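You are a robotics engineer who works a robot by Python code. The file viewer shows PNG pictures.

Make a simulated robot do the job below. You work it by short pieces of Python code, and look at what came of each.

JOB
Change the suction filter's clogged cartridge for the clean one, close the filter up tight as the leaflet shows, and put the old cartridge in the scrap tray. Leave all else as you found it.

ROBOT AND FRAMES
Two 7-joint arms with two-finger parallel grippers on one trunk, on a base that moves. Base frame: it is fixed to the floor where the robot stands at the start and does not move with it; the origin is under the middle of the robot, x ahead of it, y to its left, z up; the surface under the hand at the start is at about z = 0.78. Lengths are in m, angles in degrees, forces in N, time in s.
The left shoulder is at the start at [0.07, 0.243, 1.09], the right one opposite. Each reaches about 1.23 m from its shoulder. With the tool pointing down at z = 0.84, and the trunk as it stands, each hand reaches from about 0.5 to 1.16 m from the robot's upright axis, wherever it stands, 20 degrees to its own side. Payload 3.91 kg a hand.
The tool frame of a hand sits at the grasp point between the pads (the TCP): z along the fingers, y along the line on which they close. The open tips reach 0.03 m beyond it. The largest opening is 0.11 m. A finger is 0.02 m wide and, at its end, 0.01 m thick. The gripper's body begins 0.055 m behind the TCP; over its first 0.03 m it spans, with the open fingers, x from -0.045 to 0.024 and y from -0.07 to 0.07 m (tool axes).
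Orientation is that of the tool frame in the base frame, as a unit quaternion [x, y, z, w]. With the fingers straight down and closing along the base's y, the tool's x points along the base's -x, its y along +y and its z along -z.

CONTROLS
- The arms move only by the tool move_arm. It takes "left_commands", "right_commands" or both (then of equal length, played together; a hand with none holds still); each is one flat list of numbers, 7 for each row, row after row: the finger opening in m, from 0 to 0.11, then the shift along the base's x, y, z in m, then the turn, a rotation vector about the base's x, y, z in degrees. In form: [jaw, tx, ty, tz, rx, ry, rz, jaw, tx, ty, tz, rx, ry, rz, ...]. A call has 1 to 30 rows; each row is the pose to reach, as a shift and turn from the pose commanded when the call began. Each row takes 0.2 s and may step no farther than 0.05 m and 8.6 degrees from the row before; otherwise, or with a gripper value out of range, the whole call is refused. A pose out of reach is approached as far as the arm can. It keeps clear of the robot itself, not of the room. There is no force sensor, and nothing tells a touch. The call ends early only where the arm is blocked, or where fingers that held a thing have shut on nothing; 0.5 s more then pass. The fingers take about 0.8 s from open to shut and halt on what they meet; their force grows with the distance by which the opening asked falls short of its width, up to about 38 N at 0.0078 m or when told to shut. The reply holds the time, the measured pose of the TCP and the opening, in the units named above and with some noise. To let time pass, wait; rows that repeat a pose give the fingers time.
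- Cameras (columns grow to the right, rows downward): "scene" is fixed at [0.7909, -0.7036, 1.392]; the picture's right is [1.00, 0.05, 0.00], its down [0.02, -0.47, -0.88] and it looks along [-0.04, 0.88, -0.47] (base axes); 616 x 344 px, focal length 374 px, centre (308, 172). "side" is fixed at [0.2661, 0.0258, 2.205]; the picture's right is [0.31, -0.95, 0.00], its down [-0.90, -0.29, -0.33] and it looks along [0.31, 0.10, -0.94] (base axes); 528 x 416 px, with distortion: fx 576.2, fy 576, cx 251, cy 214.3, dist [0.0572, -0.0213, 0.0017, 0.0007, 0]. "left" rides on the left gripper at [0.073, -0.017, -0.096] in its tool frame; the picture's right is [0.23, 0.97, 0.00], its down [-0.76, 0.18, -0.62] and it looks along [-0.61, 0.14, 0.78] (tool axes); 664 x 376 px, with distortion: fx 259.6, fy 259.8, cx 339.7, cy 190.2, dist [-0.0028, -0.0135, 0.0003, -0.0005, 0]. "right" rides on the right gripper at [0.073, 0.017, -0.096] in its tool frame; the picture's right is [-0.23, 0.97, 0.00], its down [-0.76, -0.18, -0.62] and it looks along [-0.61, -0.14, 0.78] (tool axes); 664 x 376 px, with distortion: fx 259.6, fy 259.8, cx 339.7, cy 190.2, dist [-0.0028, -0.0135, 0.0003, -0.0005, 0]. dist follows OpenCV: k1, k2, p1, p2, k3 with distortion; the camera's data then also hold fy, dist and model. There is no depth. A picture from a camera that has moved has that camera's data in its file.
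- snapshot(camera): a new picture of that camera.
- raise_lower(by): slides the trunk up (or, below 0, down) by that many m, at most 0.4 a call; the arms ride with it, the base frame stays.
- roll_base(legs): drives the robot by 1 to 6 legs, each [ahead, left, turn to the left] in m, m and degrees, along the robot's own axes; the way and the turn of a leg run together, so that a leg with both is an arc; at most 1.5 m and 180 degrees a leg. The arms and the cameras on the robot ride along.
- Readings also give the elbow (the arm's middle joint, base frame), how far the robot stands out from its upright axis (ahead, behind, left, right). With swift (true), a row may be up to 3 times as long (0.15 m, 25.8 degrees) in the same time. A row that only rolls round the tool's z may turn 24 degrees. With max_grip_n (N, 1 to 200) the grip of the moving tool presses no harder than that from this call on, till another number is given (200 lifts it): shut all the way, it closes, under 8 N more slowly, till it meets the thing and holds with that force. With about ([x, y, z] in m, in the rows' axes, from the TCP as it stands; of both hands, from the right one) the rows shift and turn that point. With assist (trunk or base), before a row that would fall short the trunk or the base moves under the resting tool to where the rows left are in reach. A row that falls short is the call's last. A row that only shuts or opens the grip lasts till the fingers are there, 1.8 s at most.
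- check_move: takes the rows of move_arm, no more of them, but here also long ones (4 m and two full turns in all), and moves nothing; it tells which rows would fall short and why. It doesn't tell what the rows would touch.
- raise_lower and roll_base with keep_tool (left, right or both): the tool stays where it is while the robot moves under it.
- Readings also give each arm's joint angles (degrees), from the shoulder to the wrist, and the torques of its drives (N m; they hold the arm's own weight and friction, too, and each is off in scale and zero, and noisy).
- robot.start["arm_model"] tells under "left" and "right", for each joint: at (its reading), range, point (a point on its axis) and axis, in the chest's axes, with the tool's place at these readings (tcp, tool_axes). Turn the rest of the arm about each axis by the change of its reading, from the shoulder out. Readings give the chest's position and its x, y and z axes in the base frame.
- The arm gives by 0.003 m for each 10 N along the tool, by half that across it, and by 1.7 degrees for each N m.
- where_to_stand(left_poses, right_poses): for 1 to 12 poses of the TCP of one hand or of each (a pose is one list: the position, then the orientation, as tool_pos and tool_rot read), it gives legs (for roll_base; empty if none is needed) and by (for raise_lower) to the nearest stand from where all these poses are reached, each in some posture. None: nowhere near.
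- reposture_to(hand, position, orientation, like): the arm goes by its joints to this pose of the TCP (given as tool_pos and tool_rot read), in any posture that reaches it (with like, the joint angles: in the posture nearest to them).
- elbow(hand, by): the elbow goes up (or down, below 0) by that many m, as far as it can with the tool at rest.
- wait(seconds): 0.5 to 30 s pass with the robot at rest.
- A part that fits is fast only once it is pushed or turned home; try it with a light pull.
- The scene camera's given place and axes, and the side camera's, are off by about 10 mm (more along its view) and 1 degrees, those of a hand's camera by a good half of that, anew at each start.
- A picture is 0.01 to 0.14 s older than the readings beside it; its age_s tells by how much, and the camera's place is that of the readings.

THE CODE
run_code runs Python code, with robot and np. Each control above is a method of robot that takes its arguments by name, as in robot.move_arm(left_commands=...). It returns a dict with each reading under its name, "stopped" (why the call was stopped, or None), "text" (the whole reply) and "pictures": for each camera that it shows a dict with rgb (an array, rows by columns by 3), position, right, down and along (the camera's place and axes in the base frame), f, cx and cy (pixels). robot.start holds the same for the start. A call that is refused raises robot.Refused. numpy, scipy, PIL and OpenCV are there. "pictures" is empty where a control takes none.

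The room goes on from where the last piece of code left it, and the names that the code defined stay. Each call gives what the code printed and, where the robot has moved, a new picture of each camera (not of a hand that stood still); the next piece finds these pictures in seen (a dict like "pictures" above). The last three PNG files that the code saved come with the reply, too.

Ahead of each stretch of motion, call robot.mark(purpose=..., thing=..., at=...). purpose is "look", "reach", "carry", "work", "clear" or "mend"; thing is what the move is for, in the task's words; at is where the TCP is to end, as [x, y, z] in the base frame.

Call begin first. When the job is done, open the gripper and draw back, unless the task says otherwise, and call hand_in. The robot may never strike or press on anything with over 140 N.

Request:
begin()

```text
The code runs in /workdir/runs/start0.
clock: 0.0
left_tool_pos: [0.7579, 0.4819, 1.2214]
left_tool_rot: [0.001, 1.0, -0.001, -0.001]
left_grip_width: 0.11
left_joint angles: [109.7, 60.3, -81.0, 90.3, 100.5, -115.5, 33.2]
left_joint torques: [36.93, -11.97, 16.6, -5.52, -0.15, -0.34, 0.17]
left_elbow: [0.3504, 0.6939, 1.1972]
right_tool_pos: [0.6254, -0.1413, 1.2757]
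right_tool_rot: [0.0, 1.0, -0.001, -0.001]
right_grip_width: 0.1099
right_joint angles: [109.1, 40.7, -69.4, 108.3, -64.1, 115.2, -103.9]
right_joint torques: [55.42, -2.39, 18.91, -5.68, 0.47, -1.59, 0.17]
right_elbow: [0.4772, -0.5669, 1.2444]
trunk travel left (down, up): [-0.535, 0.405]
robot x, y, heading: [-0.0003, 0.0016, -0.1]
stands out: [0.823, 0.27, 0.781, 0.657]
chest position: [0.0109, 0.0022, 1.0889]
chest axes: [[1.0, 0.0, -0.0091], [0.0, 1.0, -0.0018], [0.0091, 0.0018, 1.0]]
at 0 s; pictures: scene, right, left, side
```

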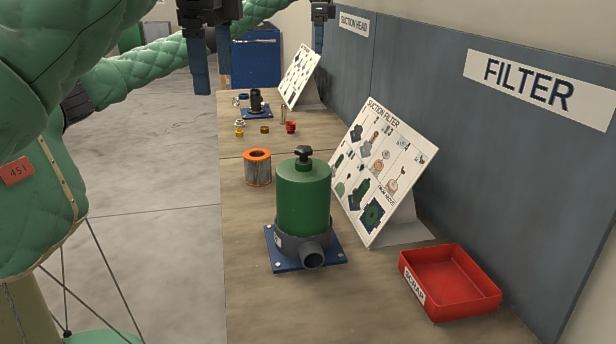

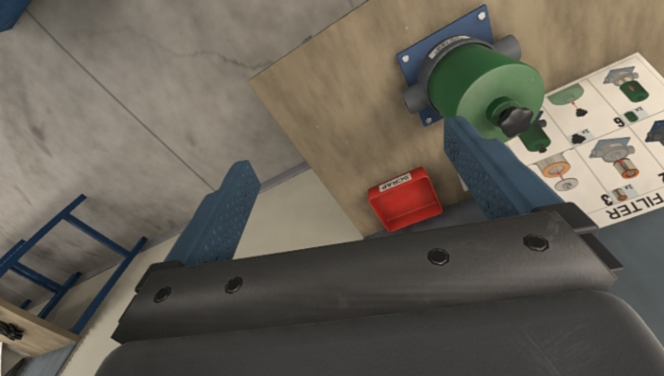

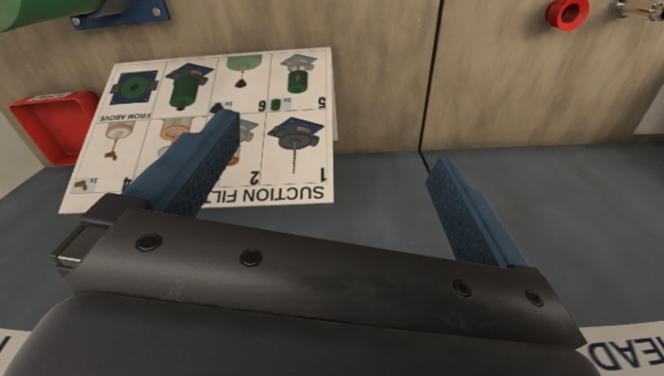

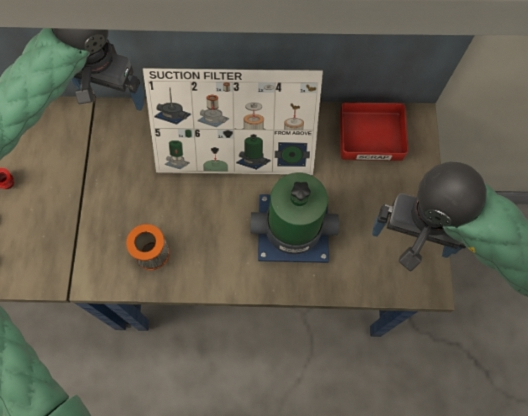

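```python
from PIL import Image
import cv2
print(robot.start.keys())
P=robot.start['pictures']
for k,v in P.items():
    print(k,{a:(b if a!='rgb' else b.shape) for a,b in v.items()})
print(robot.start['arm_model'])
def crop(p,box,s,name,rot=0):
    im=Image.fromarray(p['rgb'] if isinstance(p,dict) else p).crop(box)
    im=im.resize((int(im.width*s),int(im.height*s)),Image.BICUBIC)
    if rot: im=im.rotate(rot,expand=True)
    im.save(name)
crop(P['side'],(135,60,335,185),6,'a.png')
crop(P['left'],(50,35,350,220),4,'b.png',180)
crop(P['scene'],(230,85,450,285),5,'c.png')
```

```text
dict_keys(['stopped', 'text', 'clock', 'left_tool_pos', 'left_tool_rot', 'left_grip_width', 'left_joint angles', 'left_joint torques', 'left_elbow', 'right_tool_pos', 'right_tool_rot', 'right_grip_width', 'right_joint angles', 'right_joint torques', 'right_elbow', 'trunk travel left (down, up)', 'robot x, y, heading', 'stands out', 'chest position', 'chest axes', 'pictures', 'arm_model'])
scene {'position': array([ 0.7909, -0.7036,  1.392 ]), 'right': array([0.9989, 0.0464, 0.    ]), 'down': array([ 0.0218, -0.4683, -0.8833]), 'along': array([-0.041 ,  0.8823, -0.4688]), 'f': 374.4, 'cx': 308.0, 'cy': 172.0, 'age_s': 0.078, 'rgb': (344, 616, 3)}
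right {'position': array([ 0.5535, -0.1249,  1.3718]), 'right': array([ 0.2285,  0.9735, -0.001 ]), 'down': array([ 0.7627, -0.1783,  0.6217]), 'along': array([ 0.605 , -0.1429, -0.7832]), 'f': 259.6, 'cx': 339.7, 'cy': 190.2, 'fy': 259.8, 'dist': array([-0.0028, -0.0135,  0.0003, -0.0005,  0.    ]), 'model': 'radial', 'age_s': 0.041, 'rgb': (376, 664, 3)}
left {'position': array([0.6832, 0.4666, 1.3185]), 'right': array([-0.2278,  0.9737, -0.003 ]), 'down': array([0.7621, 0.1802, 0.6219]), 'along': array([ 0.606 ,  0.1394, -0.7831]), 'f': 259.6, 'cx': 339.7, 'cy': 190.2, 'fy': 259.8, 'dist': array([-0.0028, -0.0135,  0.0003, -0.0005,  0.    ]), 'model': 'radial', 'age_s': 0.052, 'rgb': (376, 664, 3)}
side {'position': array([0.2661, 0.0258, 2.205 ]), 'right': array([ 0.3093, -0.951 ,  0.    ]), 'down': array([-0.8983, -0.2922, -0.3282]), 'along': array([ 0.3121,  0.1015, -0.9446]), 'f': 576.2, 'cx': 251.0, 'cy': 214.3, 'fy': 576.0, 'dist': array([ 0.0572, -0.0213,  0.0017,  0.0007,  0.    ]), 'model': 'radial', 'age_s': 0.106, 'rgb': (416, 528, 3)}
{'left': {'at': [109.68, 60.28, -81.0, 90.27, 100.47, -115.45, 33.15], 'range': [[-66.0, 170.0], [-23.0, 147.0], [-147.0, 147.0], [2.0, 144.0], [-164.0, 164.0], [-115.0, 115.0], [-172.0, 172.0]], 'point': [[0.06, 0.1539, 0.0016], [0.06, 0.2406, 0.0017], [0.1355, 0.3814, 0.0297], [0.3395, 0.6919, 0.1115], [0.4765, 0.6451, 0.1885], [0.7307, 0.4772, 0.3384], [0.7317, 0.4774, 0.2834]], 'axis': [[0.0, -1.0, -0.0018], [-0.3453, -0.0017, 0.9385], [-0.4652, -0.8682, -0.1727], [0.4686, -0.076, -0.8801], [-0.7488, 0.4944, -0.4414], [-0.5461, -0.8377, -0.0118], [-0.0173, -0.0028, 0.9998]], 'slides': [False, False, False, False, False, False, False], 'tcp': [0.734, 0.4778, 0.1484], 'tool_axes': [[-0.9998, -0.0009, -0.0173], [-0.0009, 1.0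, 0.0028], [0.0173, 0.0028, -0.9998]]}, 'right': {'at': [109.08, 40.65, -69.4, 108.26, -64.08, 115.17, -103.86], 'range': [[-66.0, 170.0], [-23.0, 147.0], [-147.0, 147.0], [2.0, 144.0], [-164.0, 164.0], [-115.0, 115.0], [-172.0, 172.0]], 'point': [[0.06, -0.1578, 0.001], [0.06, -0.2444, 0.0009], [0.176, -0.3502, 0.042], [0.4635, -0.5706, 0.1579], [0.5275, -0.4451, 0.2419], [0.5986, -0.1472, 0.3881], [0.5995, -0.1471, 0.3331]], 'axis': [[0.0, -1.0, -0.0018], [0.3356, 0.0017, -0.942], [0.7147, -0.6519, 0.2534], [-0.53, -0.2684, 0.8044], [0.2094, 0.8778, 0.4309], [-0.9707, 0.2396, -0.0163], [0.0173, 0.0022, -0.9998]], 'slides': [False, False, False, False, False, False, False], 'tcp': [0.6018, -0.1468, 0.1982], 'tool_axes': [[-0.9999, 0.0001, -0.0173], [0.0001, 1.0, 0.0022], [0.0173, 0.0022, -0.9998]]}}
at 0 s; pictures: a.png, b.png, c.png
```

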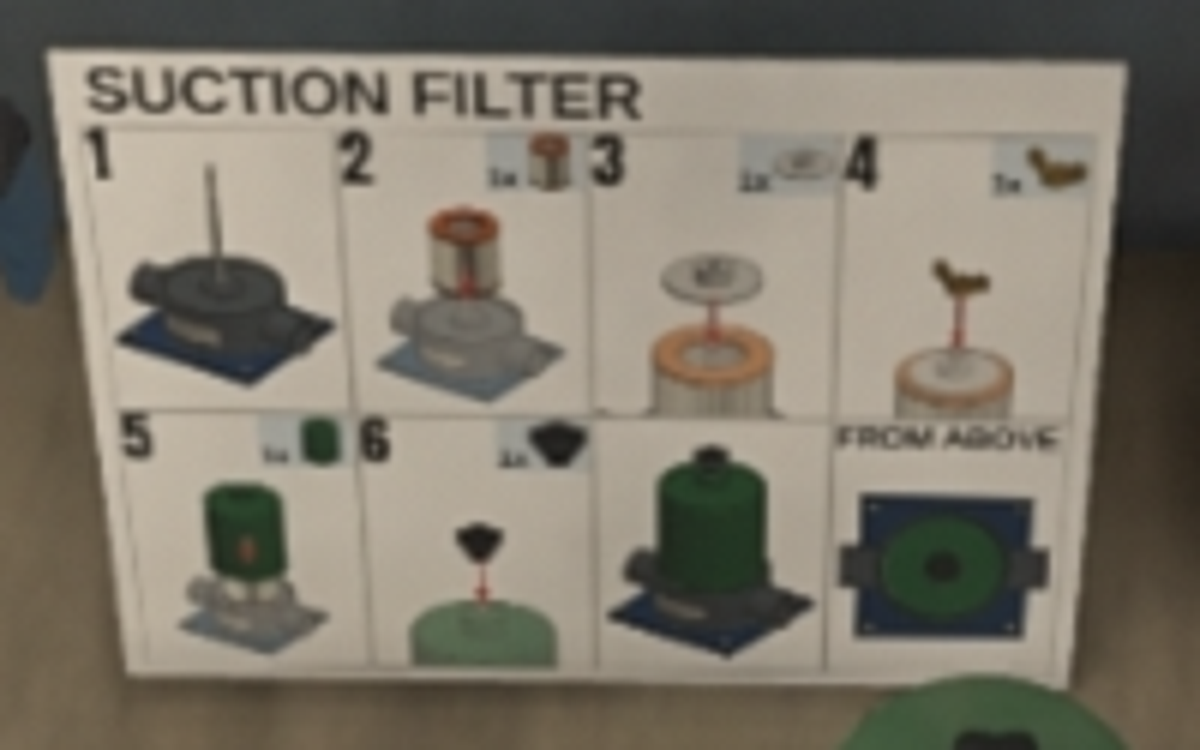

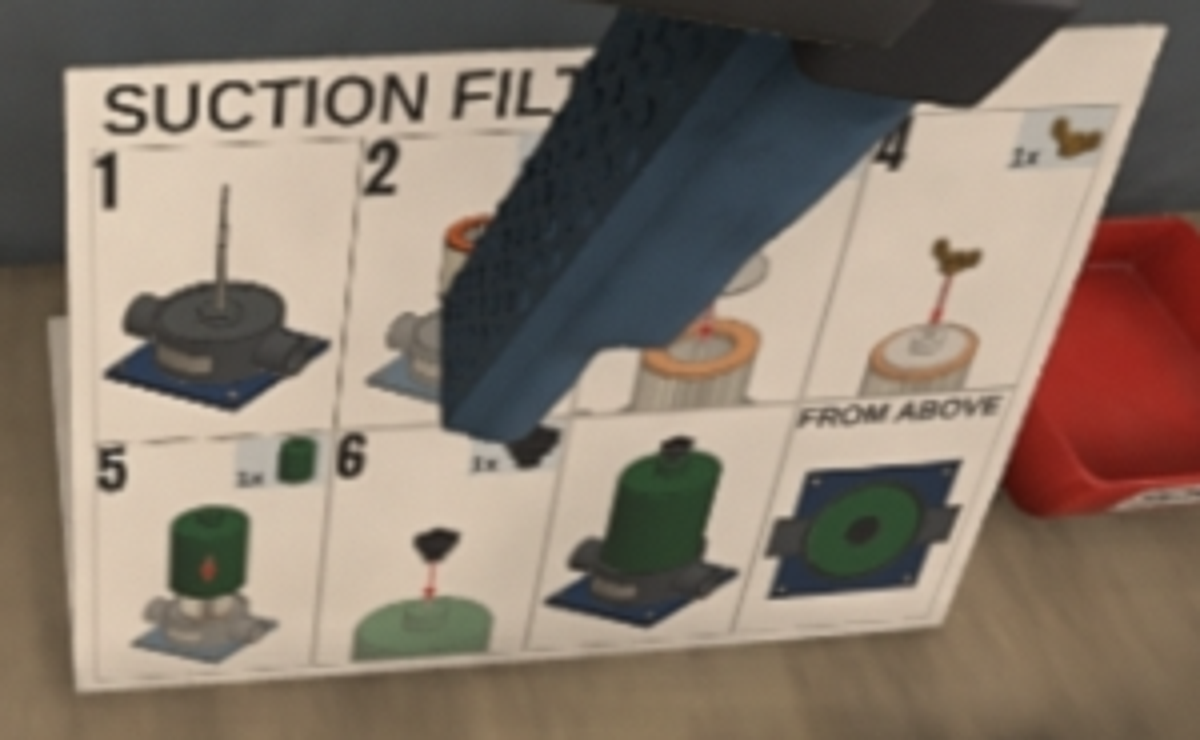

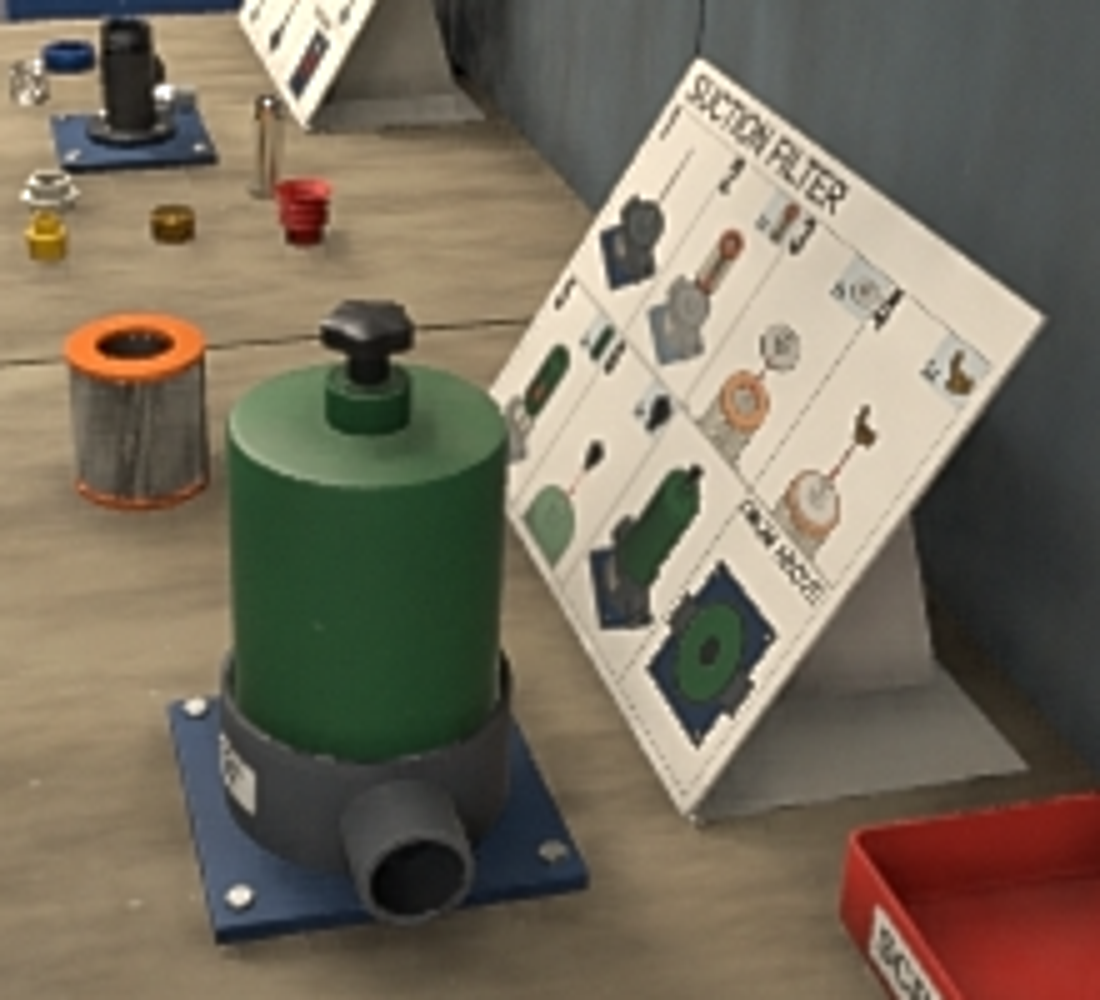

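```python
from scipy.spatial.transform import Rotation as Rot
from scipy.optimize import least_squares
np.set_printoptions(precision=4,suppress=True)
def KD(p):
    K=np.array([[p['f'],0,p['cx']],[0,p.get('fy',p['f']),p['cy']],[0,0,1.]])
    return K,np.array(p.get('dist',np.zeros(5)),float)
def RC(p):
    R=np.array([p['right'],p['down'],p['along']],float).T
    u,s,v=np.linalg.svd(R); return u@v
def ray(p,uv):
    K,D=KD(p)
    x=cv2.undistortPoints(np.array([[uv]],float),K,D)[0,0]
    d=RC(p)@np.array([x[0],x[1],1]); return np.array(p['position']),d/np.linalg.norm(d)
def proj(p,X):
    K,D=KD(p); X=np.atleast_2d(np.array(X,float))
    c=(X-p['position'])@RC(p)
    return cv2.projectPoints(c,np.zeros(3),np.zeros(3),K,D)[0][:,0]
def onz(p,uv,z):
    o,d=ray(p,uv); return o+d*(z-o[2])/d[2]
def tri(obs):
    A=np.zeros((3,3));b=np.zeros(3)
    for p,uv in obs:
        o,d=ray(p,uv);M=np.eye(3)-np.outer(d,d);A+=M;b+=M@o
    X=np.linalg.solve(A,b)
    return X,[np.round(proj(p,X)[0]-uv,1) for p,uv in obs]
def snap(cam,n=6):
    ims=[];rs=[]
    for i in range(n):
        r=robot.snapshot(camera=cam); rs.append(r); ims.append(r['pictures'][cam]['rgb'].astype(float))
    p=dict(r['pictures'][cam]); p['rgb']=np.clip(np.mean(ims,0)+.5,0,255).astype(np.uint8)
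    for k in ('position','right','down','along'):
        p[k]=np.mean([q['pictures'][cam][k] for q in rs],0)
    p['rs']=rs
    return p
S0={c:snap(c) for c in ('scene','side','right','left')}
print(S0['right']['rs'][-1]['text'])
crop(S0['side'],(110,150,360,290),5,'a.png')
crop(S0['right'],(380,0,620,180),5,'b.png')
crop(S0['scene'],(230,135,360,285),7,'c.png')
```

```text
taken
at 0 s; pictures: a.png, b.png, c.png
```

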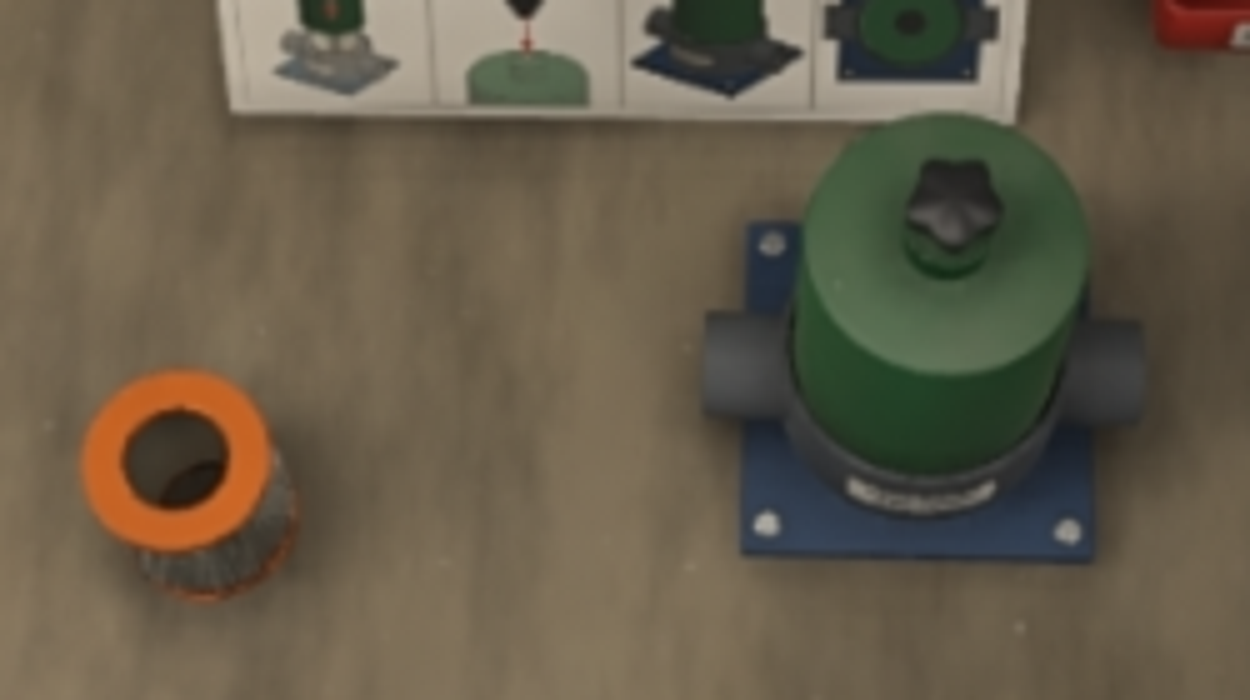

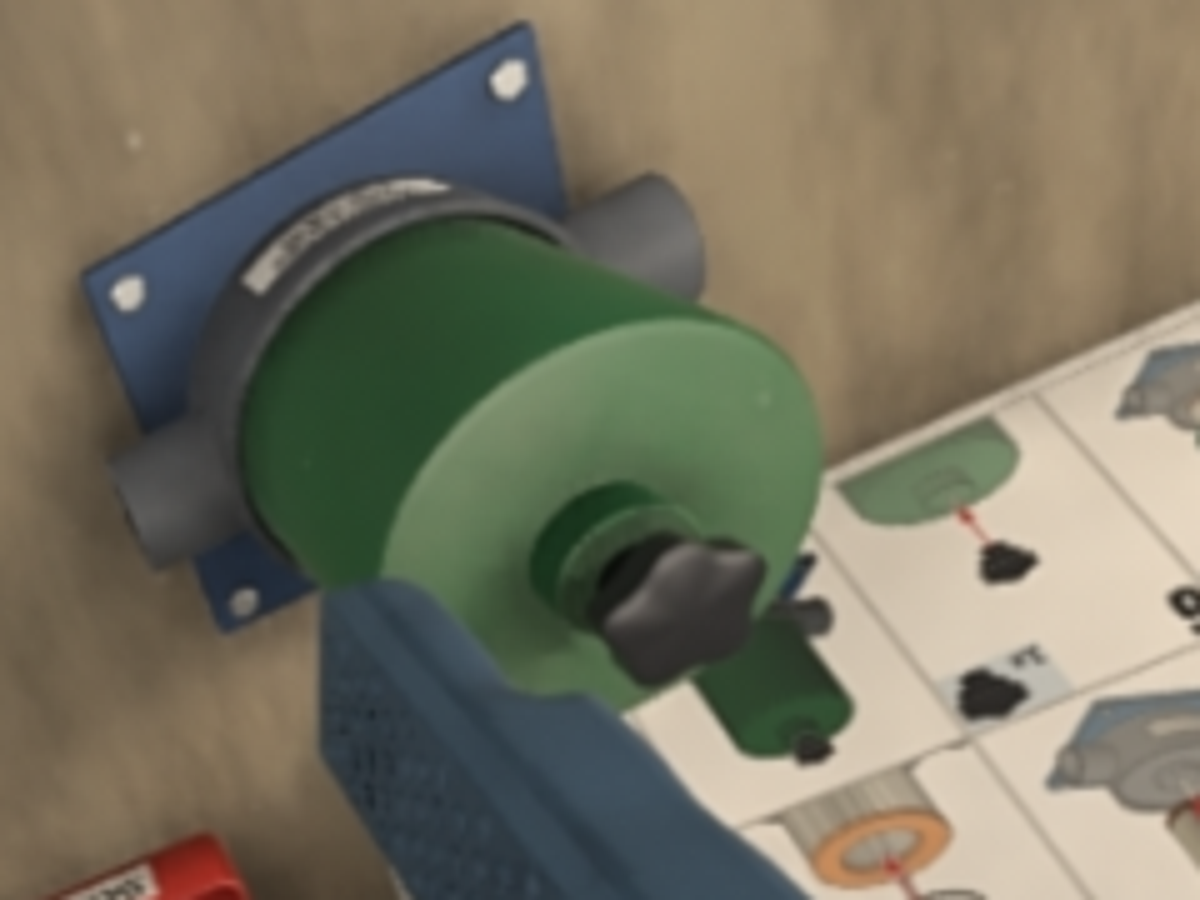

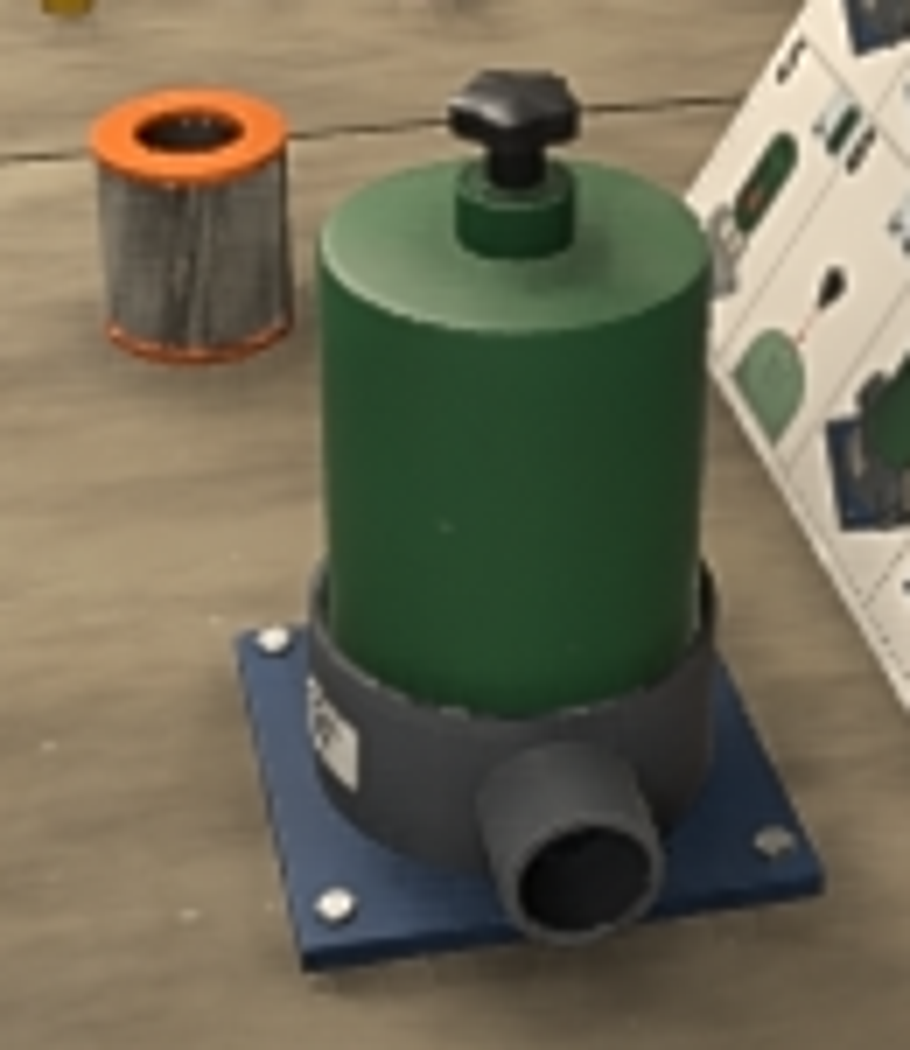

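```python
def uv(box,s,x,y): return np.array([box[0]+(x+.5)/s-.5,box[1]+(y+.5)/s-.5])
sd=lambda x,y:(S0['side'],uv((110,150),5,x,y))
rt=lambda x,y:(S0['right'],uv((380,0),5,x,y))
sc=lambda x,y:(S0['scene'],uv((230,135),7,x,y))
OB={
'boltNL':[sd(767,524),rt(508,78),sc(273,639)],
'boltNR':[sd(1068,531),rt(128,293),sc(335,904)],
'boltFR':[rt(244,602),sc(773,840)],
'boltFL':[sd(772,243),(S0['left'],np.array([156,11.5]))],
'knob':[sd(953,200),rt(686,612),sc(515,92)],
'cart':[sd(177,459),sc(190,132)],
'cNR':[sd(1094,557),rt(84,276),sc(303,950)],
'cNL':[sd(742,551),rt(530,22),sc(234,637)],
'speck1':[sd(1020,628),rt(134,139),sc(190,913)],
}
for k,v in OB.items(): print(k,*tri(v))
for k in ('boltNL','boltNR','knob'):
    v=OB[k]
    print(k,tri(v[:2])[0],tri(v[1:])[0],tri(v[::2])[0])
print('table',[onz(S0['side'],u,.78) for u in [(75,302),(453,309),(437,103),(93,100)]])
print('tray',[onz(S0['side'],u,.82) for u in [(341,103),(406,103),(408,153),(341,152)]])
print('leaf',[onz(S0['side'],u,.78) for u in [(156,172),(313,174)]], tri([(S0['side'],(322,71)),(S0['scene'],(439,149))]), tri([(S0['side'],(143,68)),(S0['scene'],(369,96))]))
r=S0['right']['rs']
print({k:v for k,v in r[0].items() if k!='pictures'})
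print([q['pictures']['right']['position'] for q in r])
```

```text
boltNL [0.6474 0.1186 0.7893] [array([-0.3, -2.7]), array([-2.6, -4.3]), array([ 0.6, -0.6])]
boltNR [ 0.6903 -0.0273  0.7884] [array([-0.6, -2.3]), array([-3.1, -3.8]), array([ 1.3, -1. ])]
boltFR [0.8412 0.0193 0.7844] [array([-1.4, -2.3]), array([ 2.1, -1.5])]
boltFL [0.7898 0.1607 0.7777] [array([-0.3,  0.4]), array([-0.2,  0.8])]
knob [0.742  0.0687 1.0447] [array([-0.1, -2.6]), array([-2.5, -2.7]), array([-0.9, -0.5])]
cart [0.5675 0.3925 0.8716] [array([-0. , -2.3]), array([-1.6,  0.6])]
cNR [ 0.6818 -0.0436  0.7828] [array([-0.8, -2. ]), array([-3.2, -3.5]), array([ 1.5, -1. ])]
cNL [0.6312 0.1269 0.784 ] [array([-0.4, -2.7]), array([-2.9, -4.6]), array([ 0.8, -0.7])]
speck1 [ 0.6385 -0.018   0.7733] [array([-0.8, -2.5]), array([-3.3, -4.2]), array([ 1.3, -0.7])]
boltNL [0.6461 0.1169 0.7992] [0.6505 0.1212 0.7886] [0.6437 0.1167 0.7874]
boltNR [ 0.6851 -0.028   0.8134] [ 0.6929 -0.0245  0.7871] [ 0.6864 -0.0301  0.7871]
knob [0.735  0.0653 1.0575] [0.7453 0.072  1.0436] [0.7409 0.0677 1.0423]
table [array([0.3843, 0.5218, 0.78  ]), array([ 0.6565, -0.3688,  0.78  ]), array([ 1.2096, -0.2119,  0.78  ]), array([0.9224, 0.7041, 0.78  ])]
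tray [array([1.1043, 0.0412, 0.82  ]), array([ 1.1579, -0.126 ,  0.82  ]), array([ 1.0139, -0.165 ,  0.82  ]), array([0.9628, 0.0027, 0.82  ])]
leaf [array([0.7725, 0.4585, 0.78  ]), array([0.8972, 0.0563, 0.78  ])] (array([1.0538, 0.1039, 1.0281]), [array([ 0.8, -2.3]), array([-2.2,  1.1])]) (array([0.9294, 0.5079, 1.0324]), [array([ 0.5, -2.9]), array([-1.9,  1. ])])
{'stopped': None, 'text': 'taken', 'taken': ''}
[array([ 0.5535, -0.1249,  1.3718]), array([ 0.5535, -0.1249,  1.3718]), array([ 0.5535, -0.1249,  1.3718]), array([ 0.5535, -0.1249,  1.3718]), array([ 0.5535, -0.1249,  1.3718]), array([ 0.5535, -0.1249,  1.3718])]
at 0 s; pictures: none, as the robot has not moved
```

```python
AM=robot.start['arm_model']
def fk(side,q):
    m=AM[side]; R=np.eye(3); t=np.zeros(3); pts=[]
    for i in range(7):
        a=np.array(m['axis'][i]);p=np.array(m['point'][i]); pts.append(R@p+t)
        Ri=Rot.from_rotvec(a/np.linalg.norm(a)*np.radians(q[i]-m['at'][i])).as_matrix()
        t=R@(p-Ri@p)+t; R=R@Ri
    return R@np.array(m['tcp'])+t, R@np.array(m['tool_axes']).T, pts
p0=np.array(robot.start['right_tool_pos'])
def chk(pts):
    rows=[]
    for p,y in pts: rows+= [0.11,*(np.array(p)-p0),0,0,y]
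    try: print(robot.check_move(right_commands=[float(x) for x in rows])['text'])
    except robot.Refused as e: print('refused',e)
chk([([.68,-.04,1.22],-90),([.72,.03,1.17],-170),([.742,.069,1.12],-250),([.742,.069,1.05],-250)])
chk([([.742,.069,1.05],0),([.742,.069,1.25],0),([.8,-.22,1.25],0),([.8,-.22,.97],0),([.7,-.12,.81],0),([1.06,-.06,.88],0),([.5675,.3925,.87],0)])
print(robot.where_to_stand(right_poses=[[.742,.069,1.25,0,1,0,0],[1.06,-.06,.88,0,1,0,0],[.5675,.3925,.87,0,1,0,0],[.7,-.12,.81,0,1,0,0]])['text'])
crop(S0['right'],(100,90,620,330),2.5,'a.png')
crop(S0['scene'],(160,0,350,110),6,'b.png')
crop(S0['side'],(360,150,500,290),6,'c.png')
```

```text
every row is in reach
every row is in reach
legs: [[0.15, 0.075, 0.0]]
by: 0.0
at 0 s; pictures: scene, side, a.png, b.png, c.png
```

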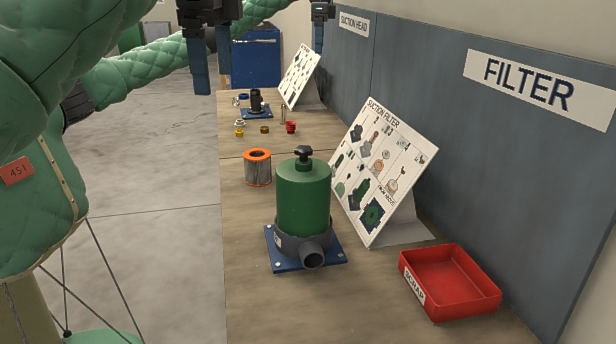

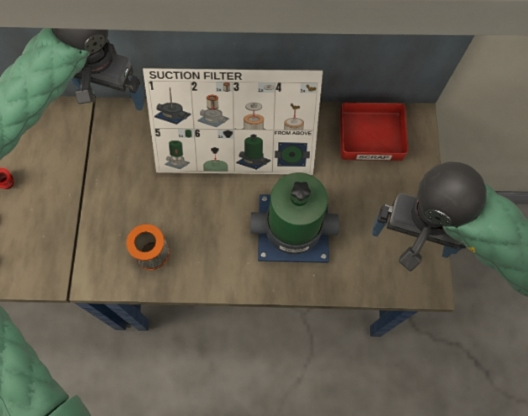

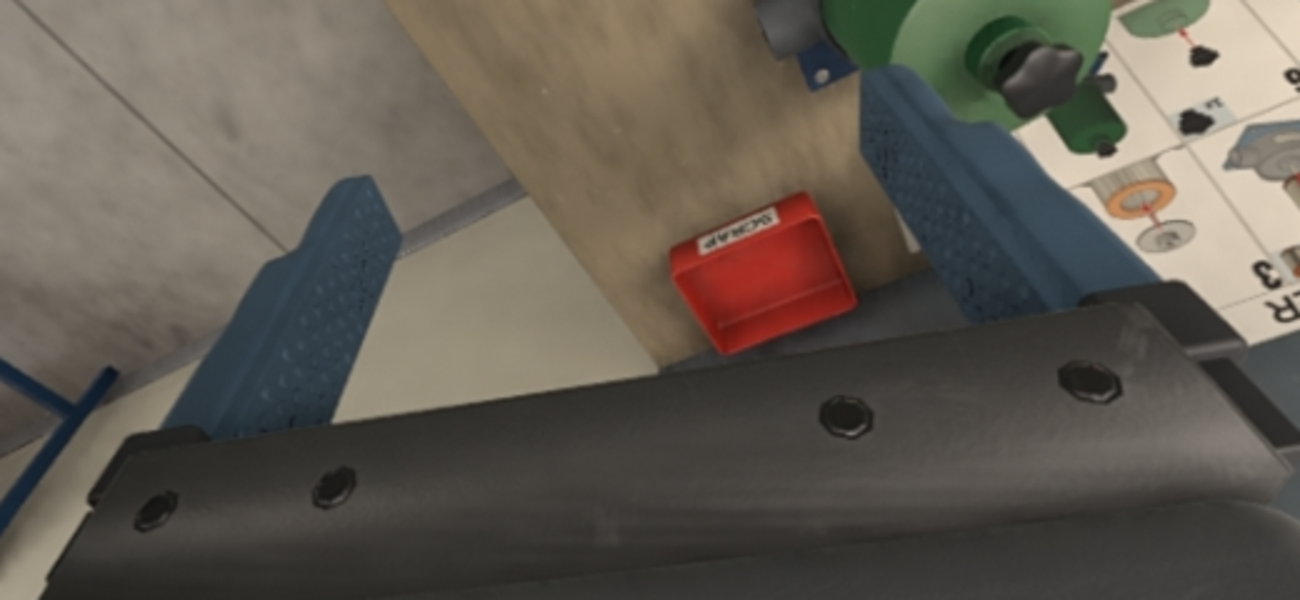

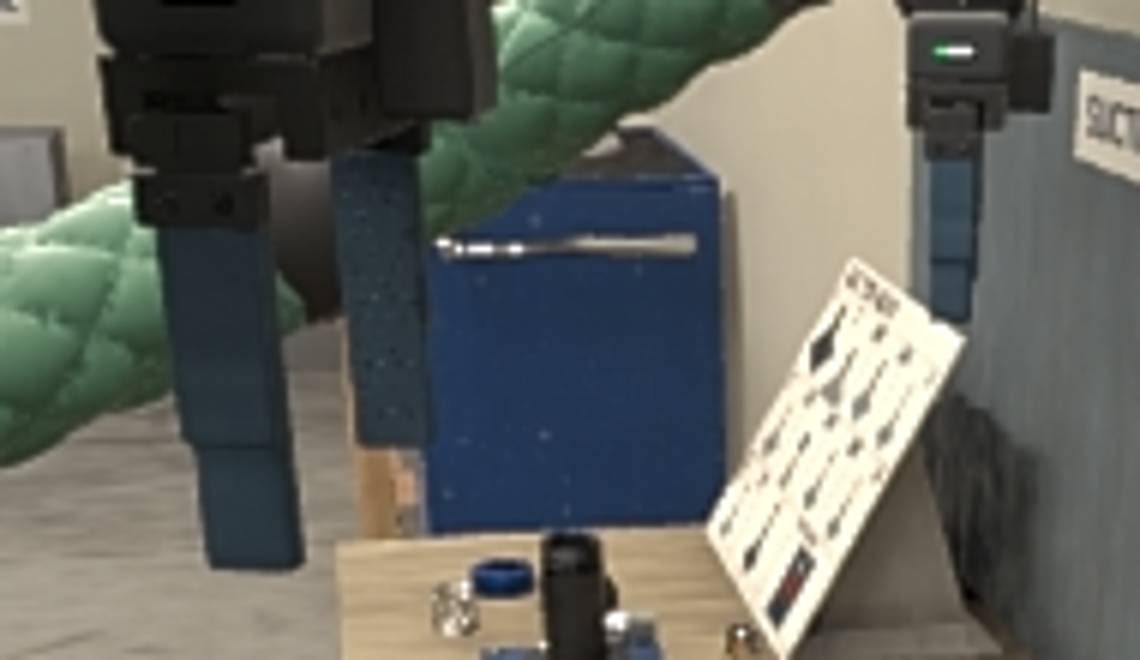

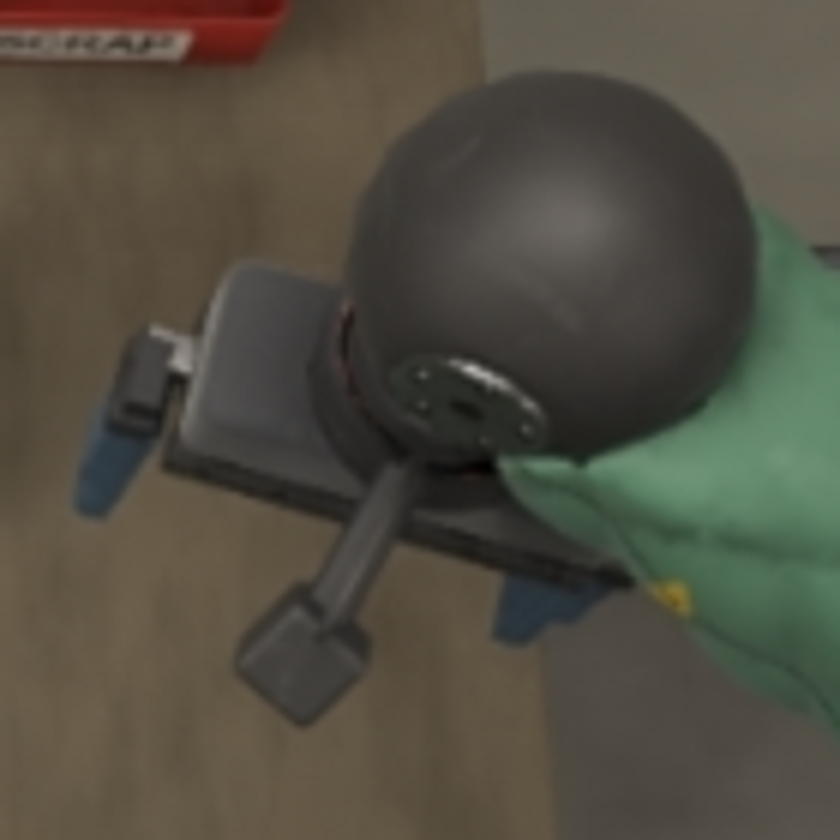

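```python
RD=Rot.from_quat([0,1,0,0])
C={'right':dict(p=np.array(robot.start['right_tool_pos'],float),yaw=0.,jaw=0.11),
   'left':dict(p=np.array(robot.start['left_tool_pos'],float),yaw=0.,jaw=0.11)}
LOG=[]
def show(r,h='right'):
    R=Rot.from_quat(r[h+'_tool_rot']); Rc=Rot.from_euler('z',C[h]['yaw'],degrees=True)*RD
    e=np.degrees((R*Rc.inv()).as_rotvec())
    print('t',r['clock'],'stop',r['stopped'],'pos',r[h+'_tool_pos'],'d(mm)',np.round((np.array(r[h+'_tool_pos'])-C[h]['p'])*1e3,1),'yaw',round(C[h]['yaw'],1),'e',np.round(e,2),'w',r[h+'_grip_width'])
    print('   q',r[h+'_joint angles'],'tq',r[h+'_joint torques'],'chest',r['chest position'])
def send(st,h='right',quiet=False,**kw):
    # st: list of (x,y,z,yaw,jaw) absolute
    st=[np.array(s,float) for s in st]; r=None
    while st:
        part,st=st[:30],st[30:]; c=C[h]; rows=[]
        for s in part: rows+=[s[4],*(s[:3]-c['p']),0,0,s[3]-c['yaw']]
        r=robot.move_arm(**{h+'_commands':[float(x) for x in rows]},**kw)
        s=part[-1]; C[h]=dict(p=s[:3].copy(),yaw=s[3],jaw=s[4]); LOG.append((h,dict(C[h]),r))
        if r['stopped']:
            print(r['text']); break
    if not quiet: show(r,h)
    return r
def cur(h='right'): c=C[h]; return np.array([*c['p'],c['yaw'],c['jaw']])
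def path(wps,h='right',v=0.04,w=20,blend=0.03,ease=True):
    # smooth path through waypoints (x,y,z,yaw,jaw[,v]); corners rounded
    pts=[cur(h)]+[np.array(x[:5],float) for x in wps]; vs=[x[5] if len(x)>5 else v for x in wps]
    D=[pts[0]];V=[vs[0]]
    for i in range(1,len(pts)):
        a,b=pts[i-1],pts[i]
        if i<len(pts)-1:
            c=pts[i+1]; l1=np.linalg.norm((b-a)[:3]); l2=np.linalg.norm((c-b)[:3]); bl=min(blend,l1*.45,l2*.45)
            s=b+(a-b)*bl/max(l1,1e-9); e=b+(c-b)*bl/max(l2,1e-9)
        else: s=b
        a0=D[-1]
        for t in np.linspace(0,1,41)[1:]: D.append(a0+(s-a0)*t);V.append(vs[i-1])
        if i<len(pts)-1:
            for t in np.linspace(0,1,21)[1:]: D.append((1-t)**2*s+2*t*(1-t)*b+t*t*e);V.append(vs[i-1]*(1-t)+vs[i]*t)
    D=np.array(D);V=np.array(V);d=np.diff(D,axis=0)
    T=np.r_[0,np.cumsum(np.maximum(np.linalg.norm(d[:,:3],axis=1)/V[1:],np.abs(d[:,3])/w)+1e-9)]
    if ease and T[-1]>2:
        n=int(np.ceil(T[-1]+1)); k=np.ones(n);k[0]=k[-1]=.5
    else: n=max(1,int(np.ceil(T[-1]-1e-6)));k=np.ones(n)
    ts=np.cumsum(k)/k.sum()*T[-1]
    return [np.array([np.interp(t,T,D[:,j]) for j in range(5)]) for t in ts]
def go(wps,h='right',v=0.04,w=20,blend=0.03,extra=[],**kw):
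    return send(path(wps,h,v,w,blend)+list(extra),h,**kw)
robot.mark(purpose='reach',thing='black knob of the filter',at=[.742,.069,1.052])
try: r=go([(.70,.02,1.19,-90,.095)])
except robot.Refused as e: print(e)
S1={c:snap(c) for c in ('scene','side','right')}
```

```text
row 1 steps farther than a row can; nothing moved
at 0 s; pictures: scene, side
```

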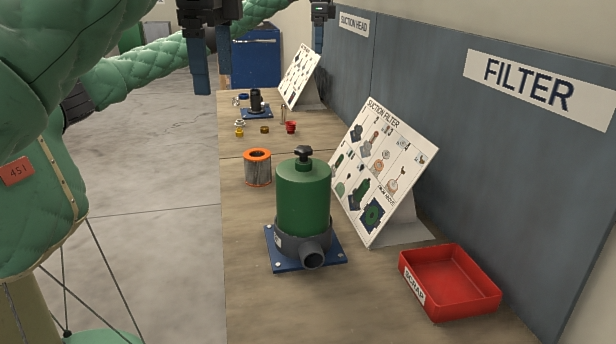

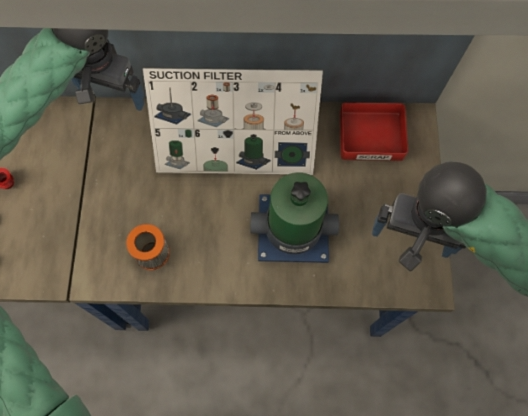

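```python
def go(wps,h='right',v=0.04,w=8.4,blend=0.03,extra=[],**kw):
    return send(path(wps,h,v,w,blend)+list(extra),h,**kw)
r=go([(.715,.03,1.19,-100,.095)])
S1={c:snap(c) for c in ('scene','side','right')}; S1['r']=r; S0['r']=robot.start
```

```text
t 3.1 stop None pos [0.7134, 0.0294, 1.1893] d(mm) [-1.6 -0.6 -0.7] yaw -100.0 e [-0.07  0.09  0.02] w 0.095
   q [123.9, 24.2, -101.4, 96.8, -59.6, 89.7, -10.5] tq [60.88, 1.67, 21.14, -9.91, 0.39, -1.57, -0.01] chest [0.0099, 0.0036, 1.0896]
at 3 s; pictures: scene, right, side
```

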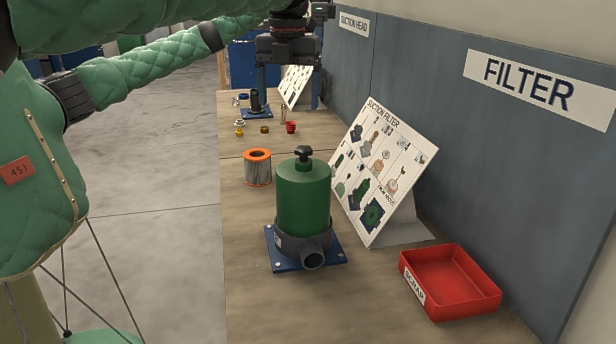

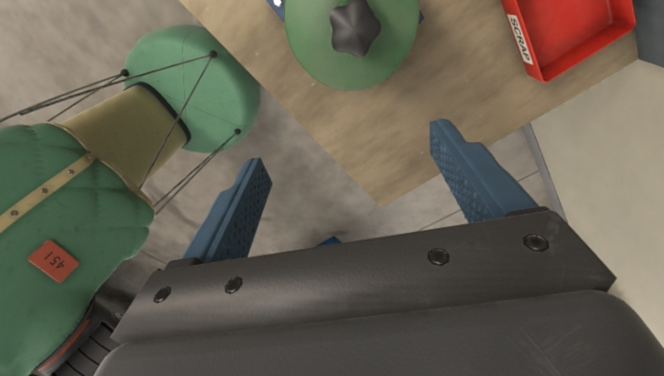

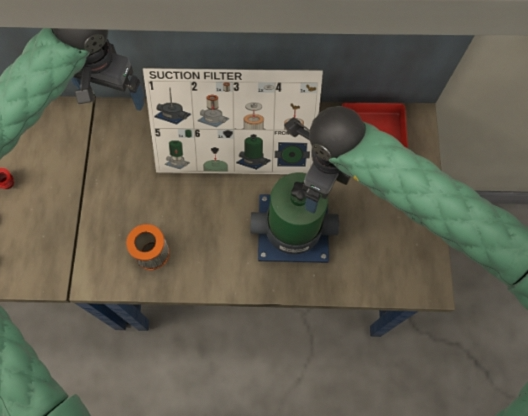

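```python
r=go([(.738,.062,1.125,-185,.08)])
S2={c:snap(c) for c in ('scene','side','right')}; S2['r']=r
crop(S1['right'],(260,0,440,110),6,'a.png')
crop(S2['right'],(240,0,460,170),5,'b.png')
crop(S2['scene'],(250,80,360,200),8,'c.png')
```

```text
t 6.9 stop None pos [0.7362, 0.059, 1.1267] d(mm) [-1.8 -3.   1.7] yaw -185.0 e [0.   0.   0.07] w 0.0803
   q [130.1, 17.5, -116.8, 95.3, -52.6, 76.4, 69.1] tq [61.58, 5.04, 18.6, -12.57, 0.48, -1.62, 0.11] chest [0.01, 0.0038, 1.0897]
at 7 s; pictures: scene, right, side, a.png, b.png, c.png
```

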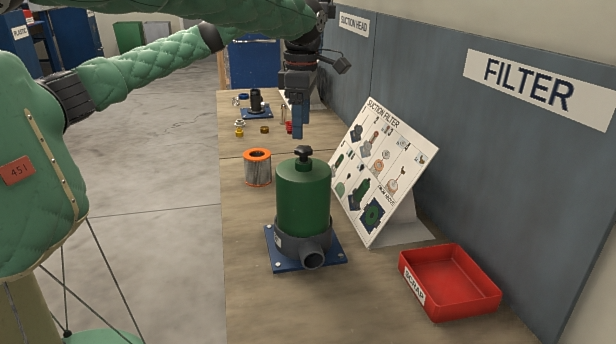

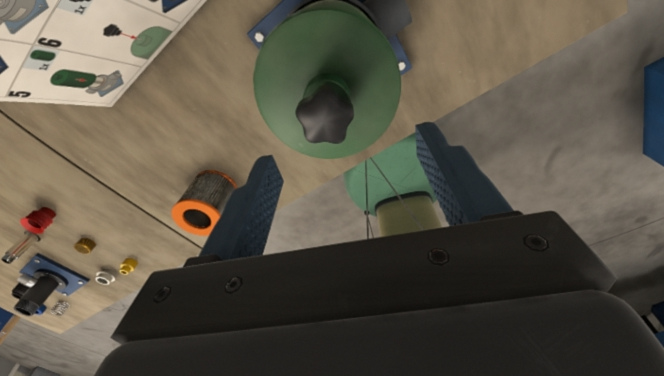

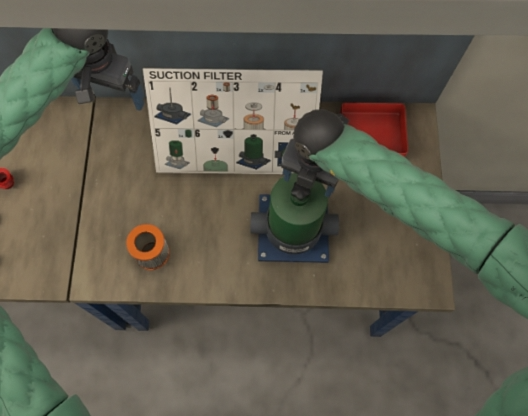

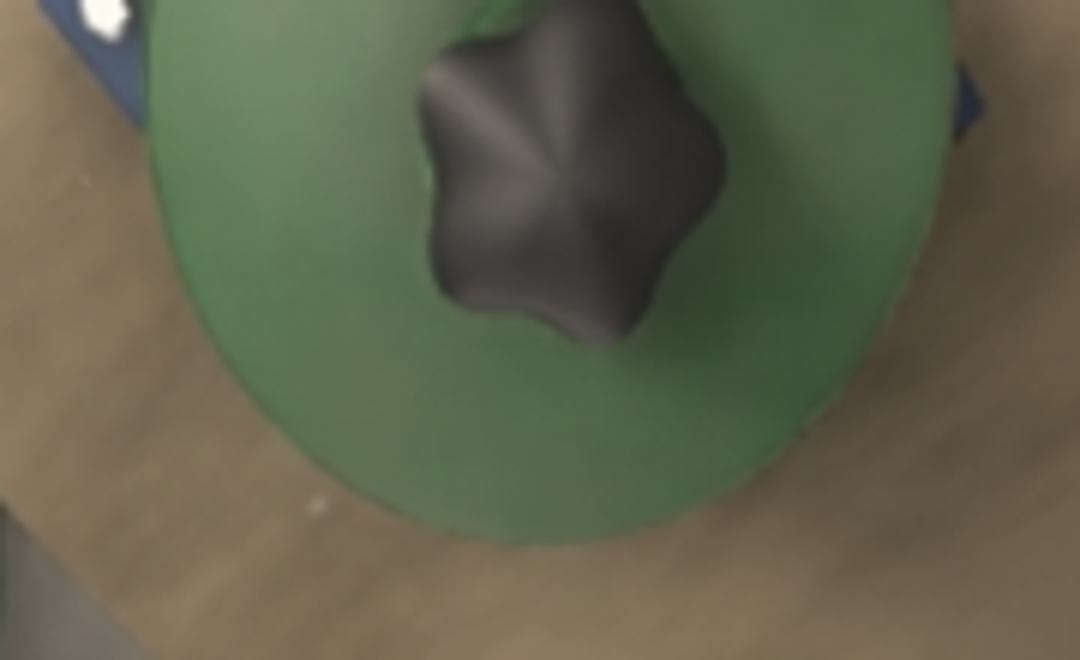

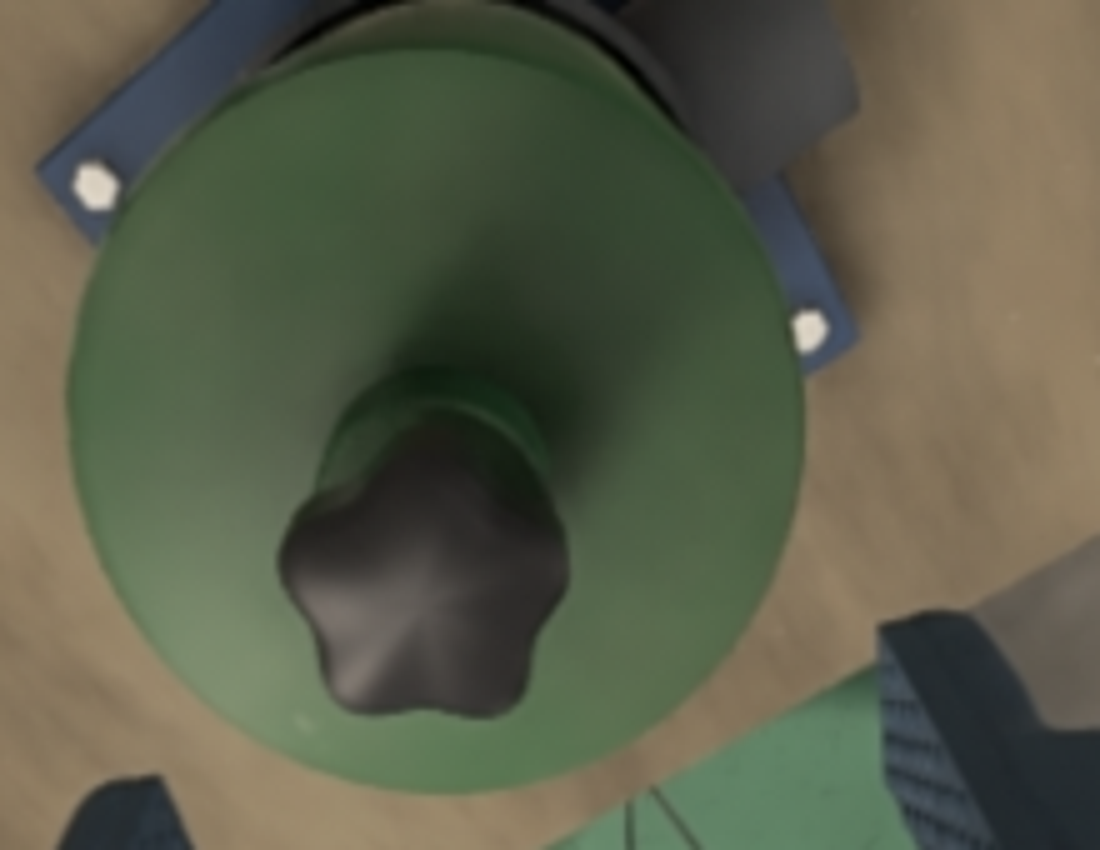

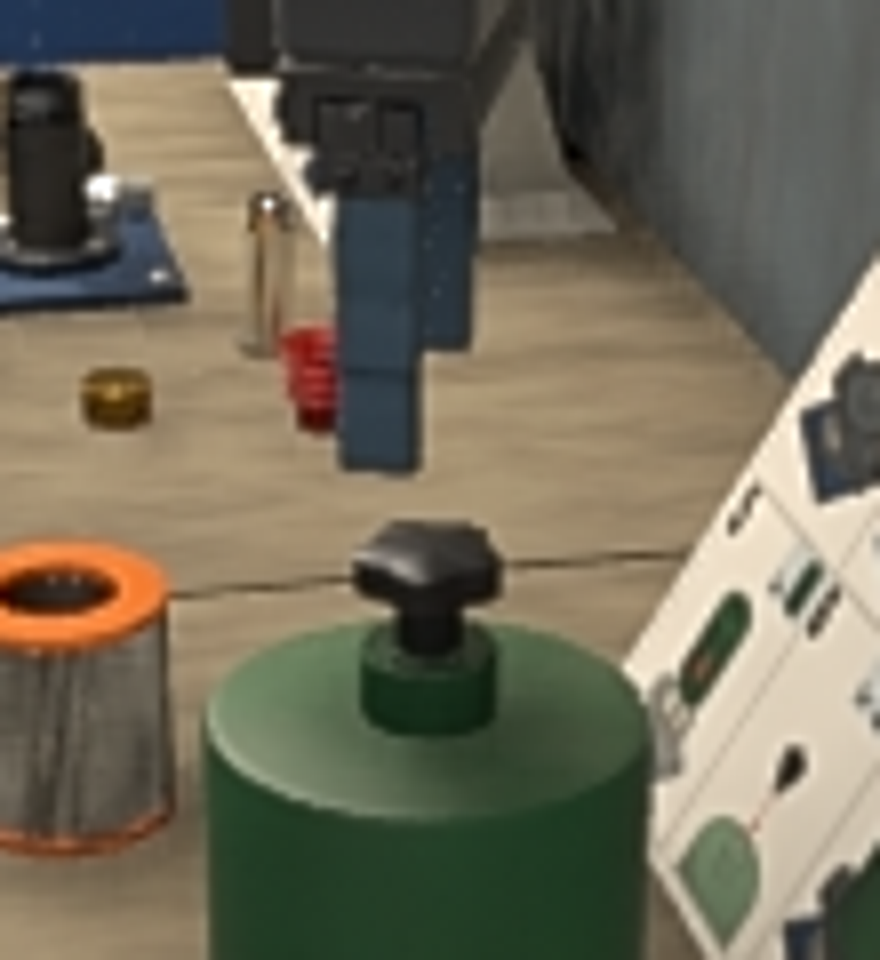

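```python
def toolT(r,h='right'): return np.array(r[h+'_tool_pos']),Rot.from_quat(r[h+'_tool_rot']).as_matrix()
t0,R0=toolT(robot.start); pc=robot.start['pictures']['right']
CT=R0.T@(pc['position']-t0); CR=R0.T@RC(pc); print(CT,CR)
for S in (S1,S2):
    t,R=toolT(S['r']); p=S['r']['pictures']['right']; print(R.T@(p['position']-t))
def tool_of(p):
    R=RC(p)@CR.T; return p['position']-R@CT,R
for S in (S0,S1,S2):
    print(S['r']['right_tool_pos'],[tool_of(q['pictures']['right'])[0] for q in S['right']['rs']][::2])
print(tool_of(seen['right'])[0])
crop(S2['right'],(0,80,300,330),4,'a.png')
crop(S1['right'],(220,0,664,220),3,'b.png')
crop(S1['scene'],(225,70,335,145),10,'c.png')
```

```text
[ 0.0721  0.0162 -0.096 ] [[-0.2285 -0.7614 -0.6066]
 [ 0.9735 -0.1796 -0.1413]
 [-0.0013 -0.6229  0.7823]]
Traceback (most recent call last):
  File "code8", line 6, in <module>
    t,R=toolT(S['r']); p=S['r']['pictures']['right']; print(R.T@(p['position']-t))
                         ~~~~~~~~~~~~~~~~~~^^^^^^^^^
KeyError: 'right'
at 7 s; pictures: none, as the robot has not moved
```

```python
print(S2['r']['pictures'].keys(), S2['r']['text'])
def tool_of(p):
    R=RC(p)@CR.T; return p['position']-R@CT,R
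for S in (S0,S1,S2):
    t,R=toolT(S['r']); print(R.T@(S['right']['position']-t), np.degrees(Rot.from_matrix(R.T@RC(S['right'])@CR.T).as_rotvec()))
    print(S['r']['right_tool_pos'],[tool_of(q['pictures']['right'])[0] for q in S['right']['rs']][::2])
crop(S2['right'],(0,80,300,330),4,'a.png')
crop(S1['right'],(220,0,664,220),3,'b.png')
crop(S1['scene'],(225,70,335,145),10,'c.png')
```

```text
dict_keys([]) clock: 6.9
left_tool_pos: [0.7579, 0.4821, 1.2214]
left_tool_rot: [0.001, 1.0, -0.002, -0.001]
left_grip_width: 0.11
left_joint angles: [109.7, 60.2, -81.0, 90.4, 100.6, -115.5, 33.4]
left_joint torques: [36.57, -12.26, 16.59, -5.81, -0.24, -0.36, 0.13]
left_elbow: [0.3494, 0.696, 1.1992]
right_tool_pos: [0.7362, 0.059, 1.1267]
right_tool_rot: [0.999, -0.043, 0.0, 0.0]
right_grip_width: 0.0803
right_joint angles: [130.1, 17.5, -116.8, 95.3, -52.6, 76.4, 69.1]
right_joint torques: [61.58, 5.04, 18.6, -12.57, 0.48, -1.62, 0.11]
right_elbow: [0.4831, -0.3724, 1.4152]
right joints allow a turn about the tool's z of: [120.0, -250.0]
trunk travel left (down, up): [-0.535, 0.405]
robot x, y, heading: [-0.0003, 0.0016, -0.1]
stands out: [0.836, 0.27, 0.783, 0.458]
chest position: [0.01, 0.0038, 1.0897]
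chest axes: [[1.0, 0.0, -0.0095], [0.0, 1.0, -0.0034], [0.0095, 0.0034, 0.9999]]
[ 0.0721  0.0162 -0.096 ] [-0. -0. -0.]
[0.6254, -0.1413, 1.2757] [array([ 0.6254, -0.1413,  1.2757]), array([ 0.6254, -0.1413,  1.2757]), array([ 0.6254, -0.1413,  1.2757])]
[ 0.0733  0.0166 -0.0966] [ 0.0808 -0.0597  0.0106]
[0.7134, 0.0294, 1.1893] [array([0.7138, 0.0304, 1.19  ]), array([0.7138, 0.0304, 1.19  ]), array([0.7138, 0.0304, 1.19  ])]
[ 0.0727  0.0137 -0.0946] [ 0.053  -0.2166 -0.151 ]
[0.7362, 0.059, 1.1267] [array([0.7367, 0.0614, 1.1256]), array([0.7367, 0.0614, 1.1256]), array([0.7367, 0.0614, 1.1256])]
at 7 s; pictures: a.png, b.png, c.png
```

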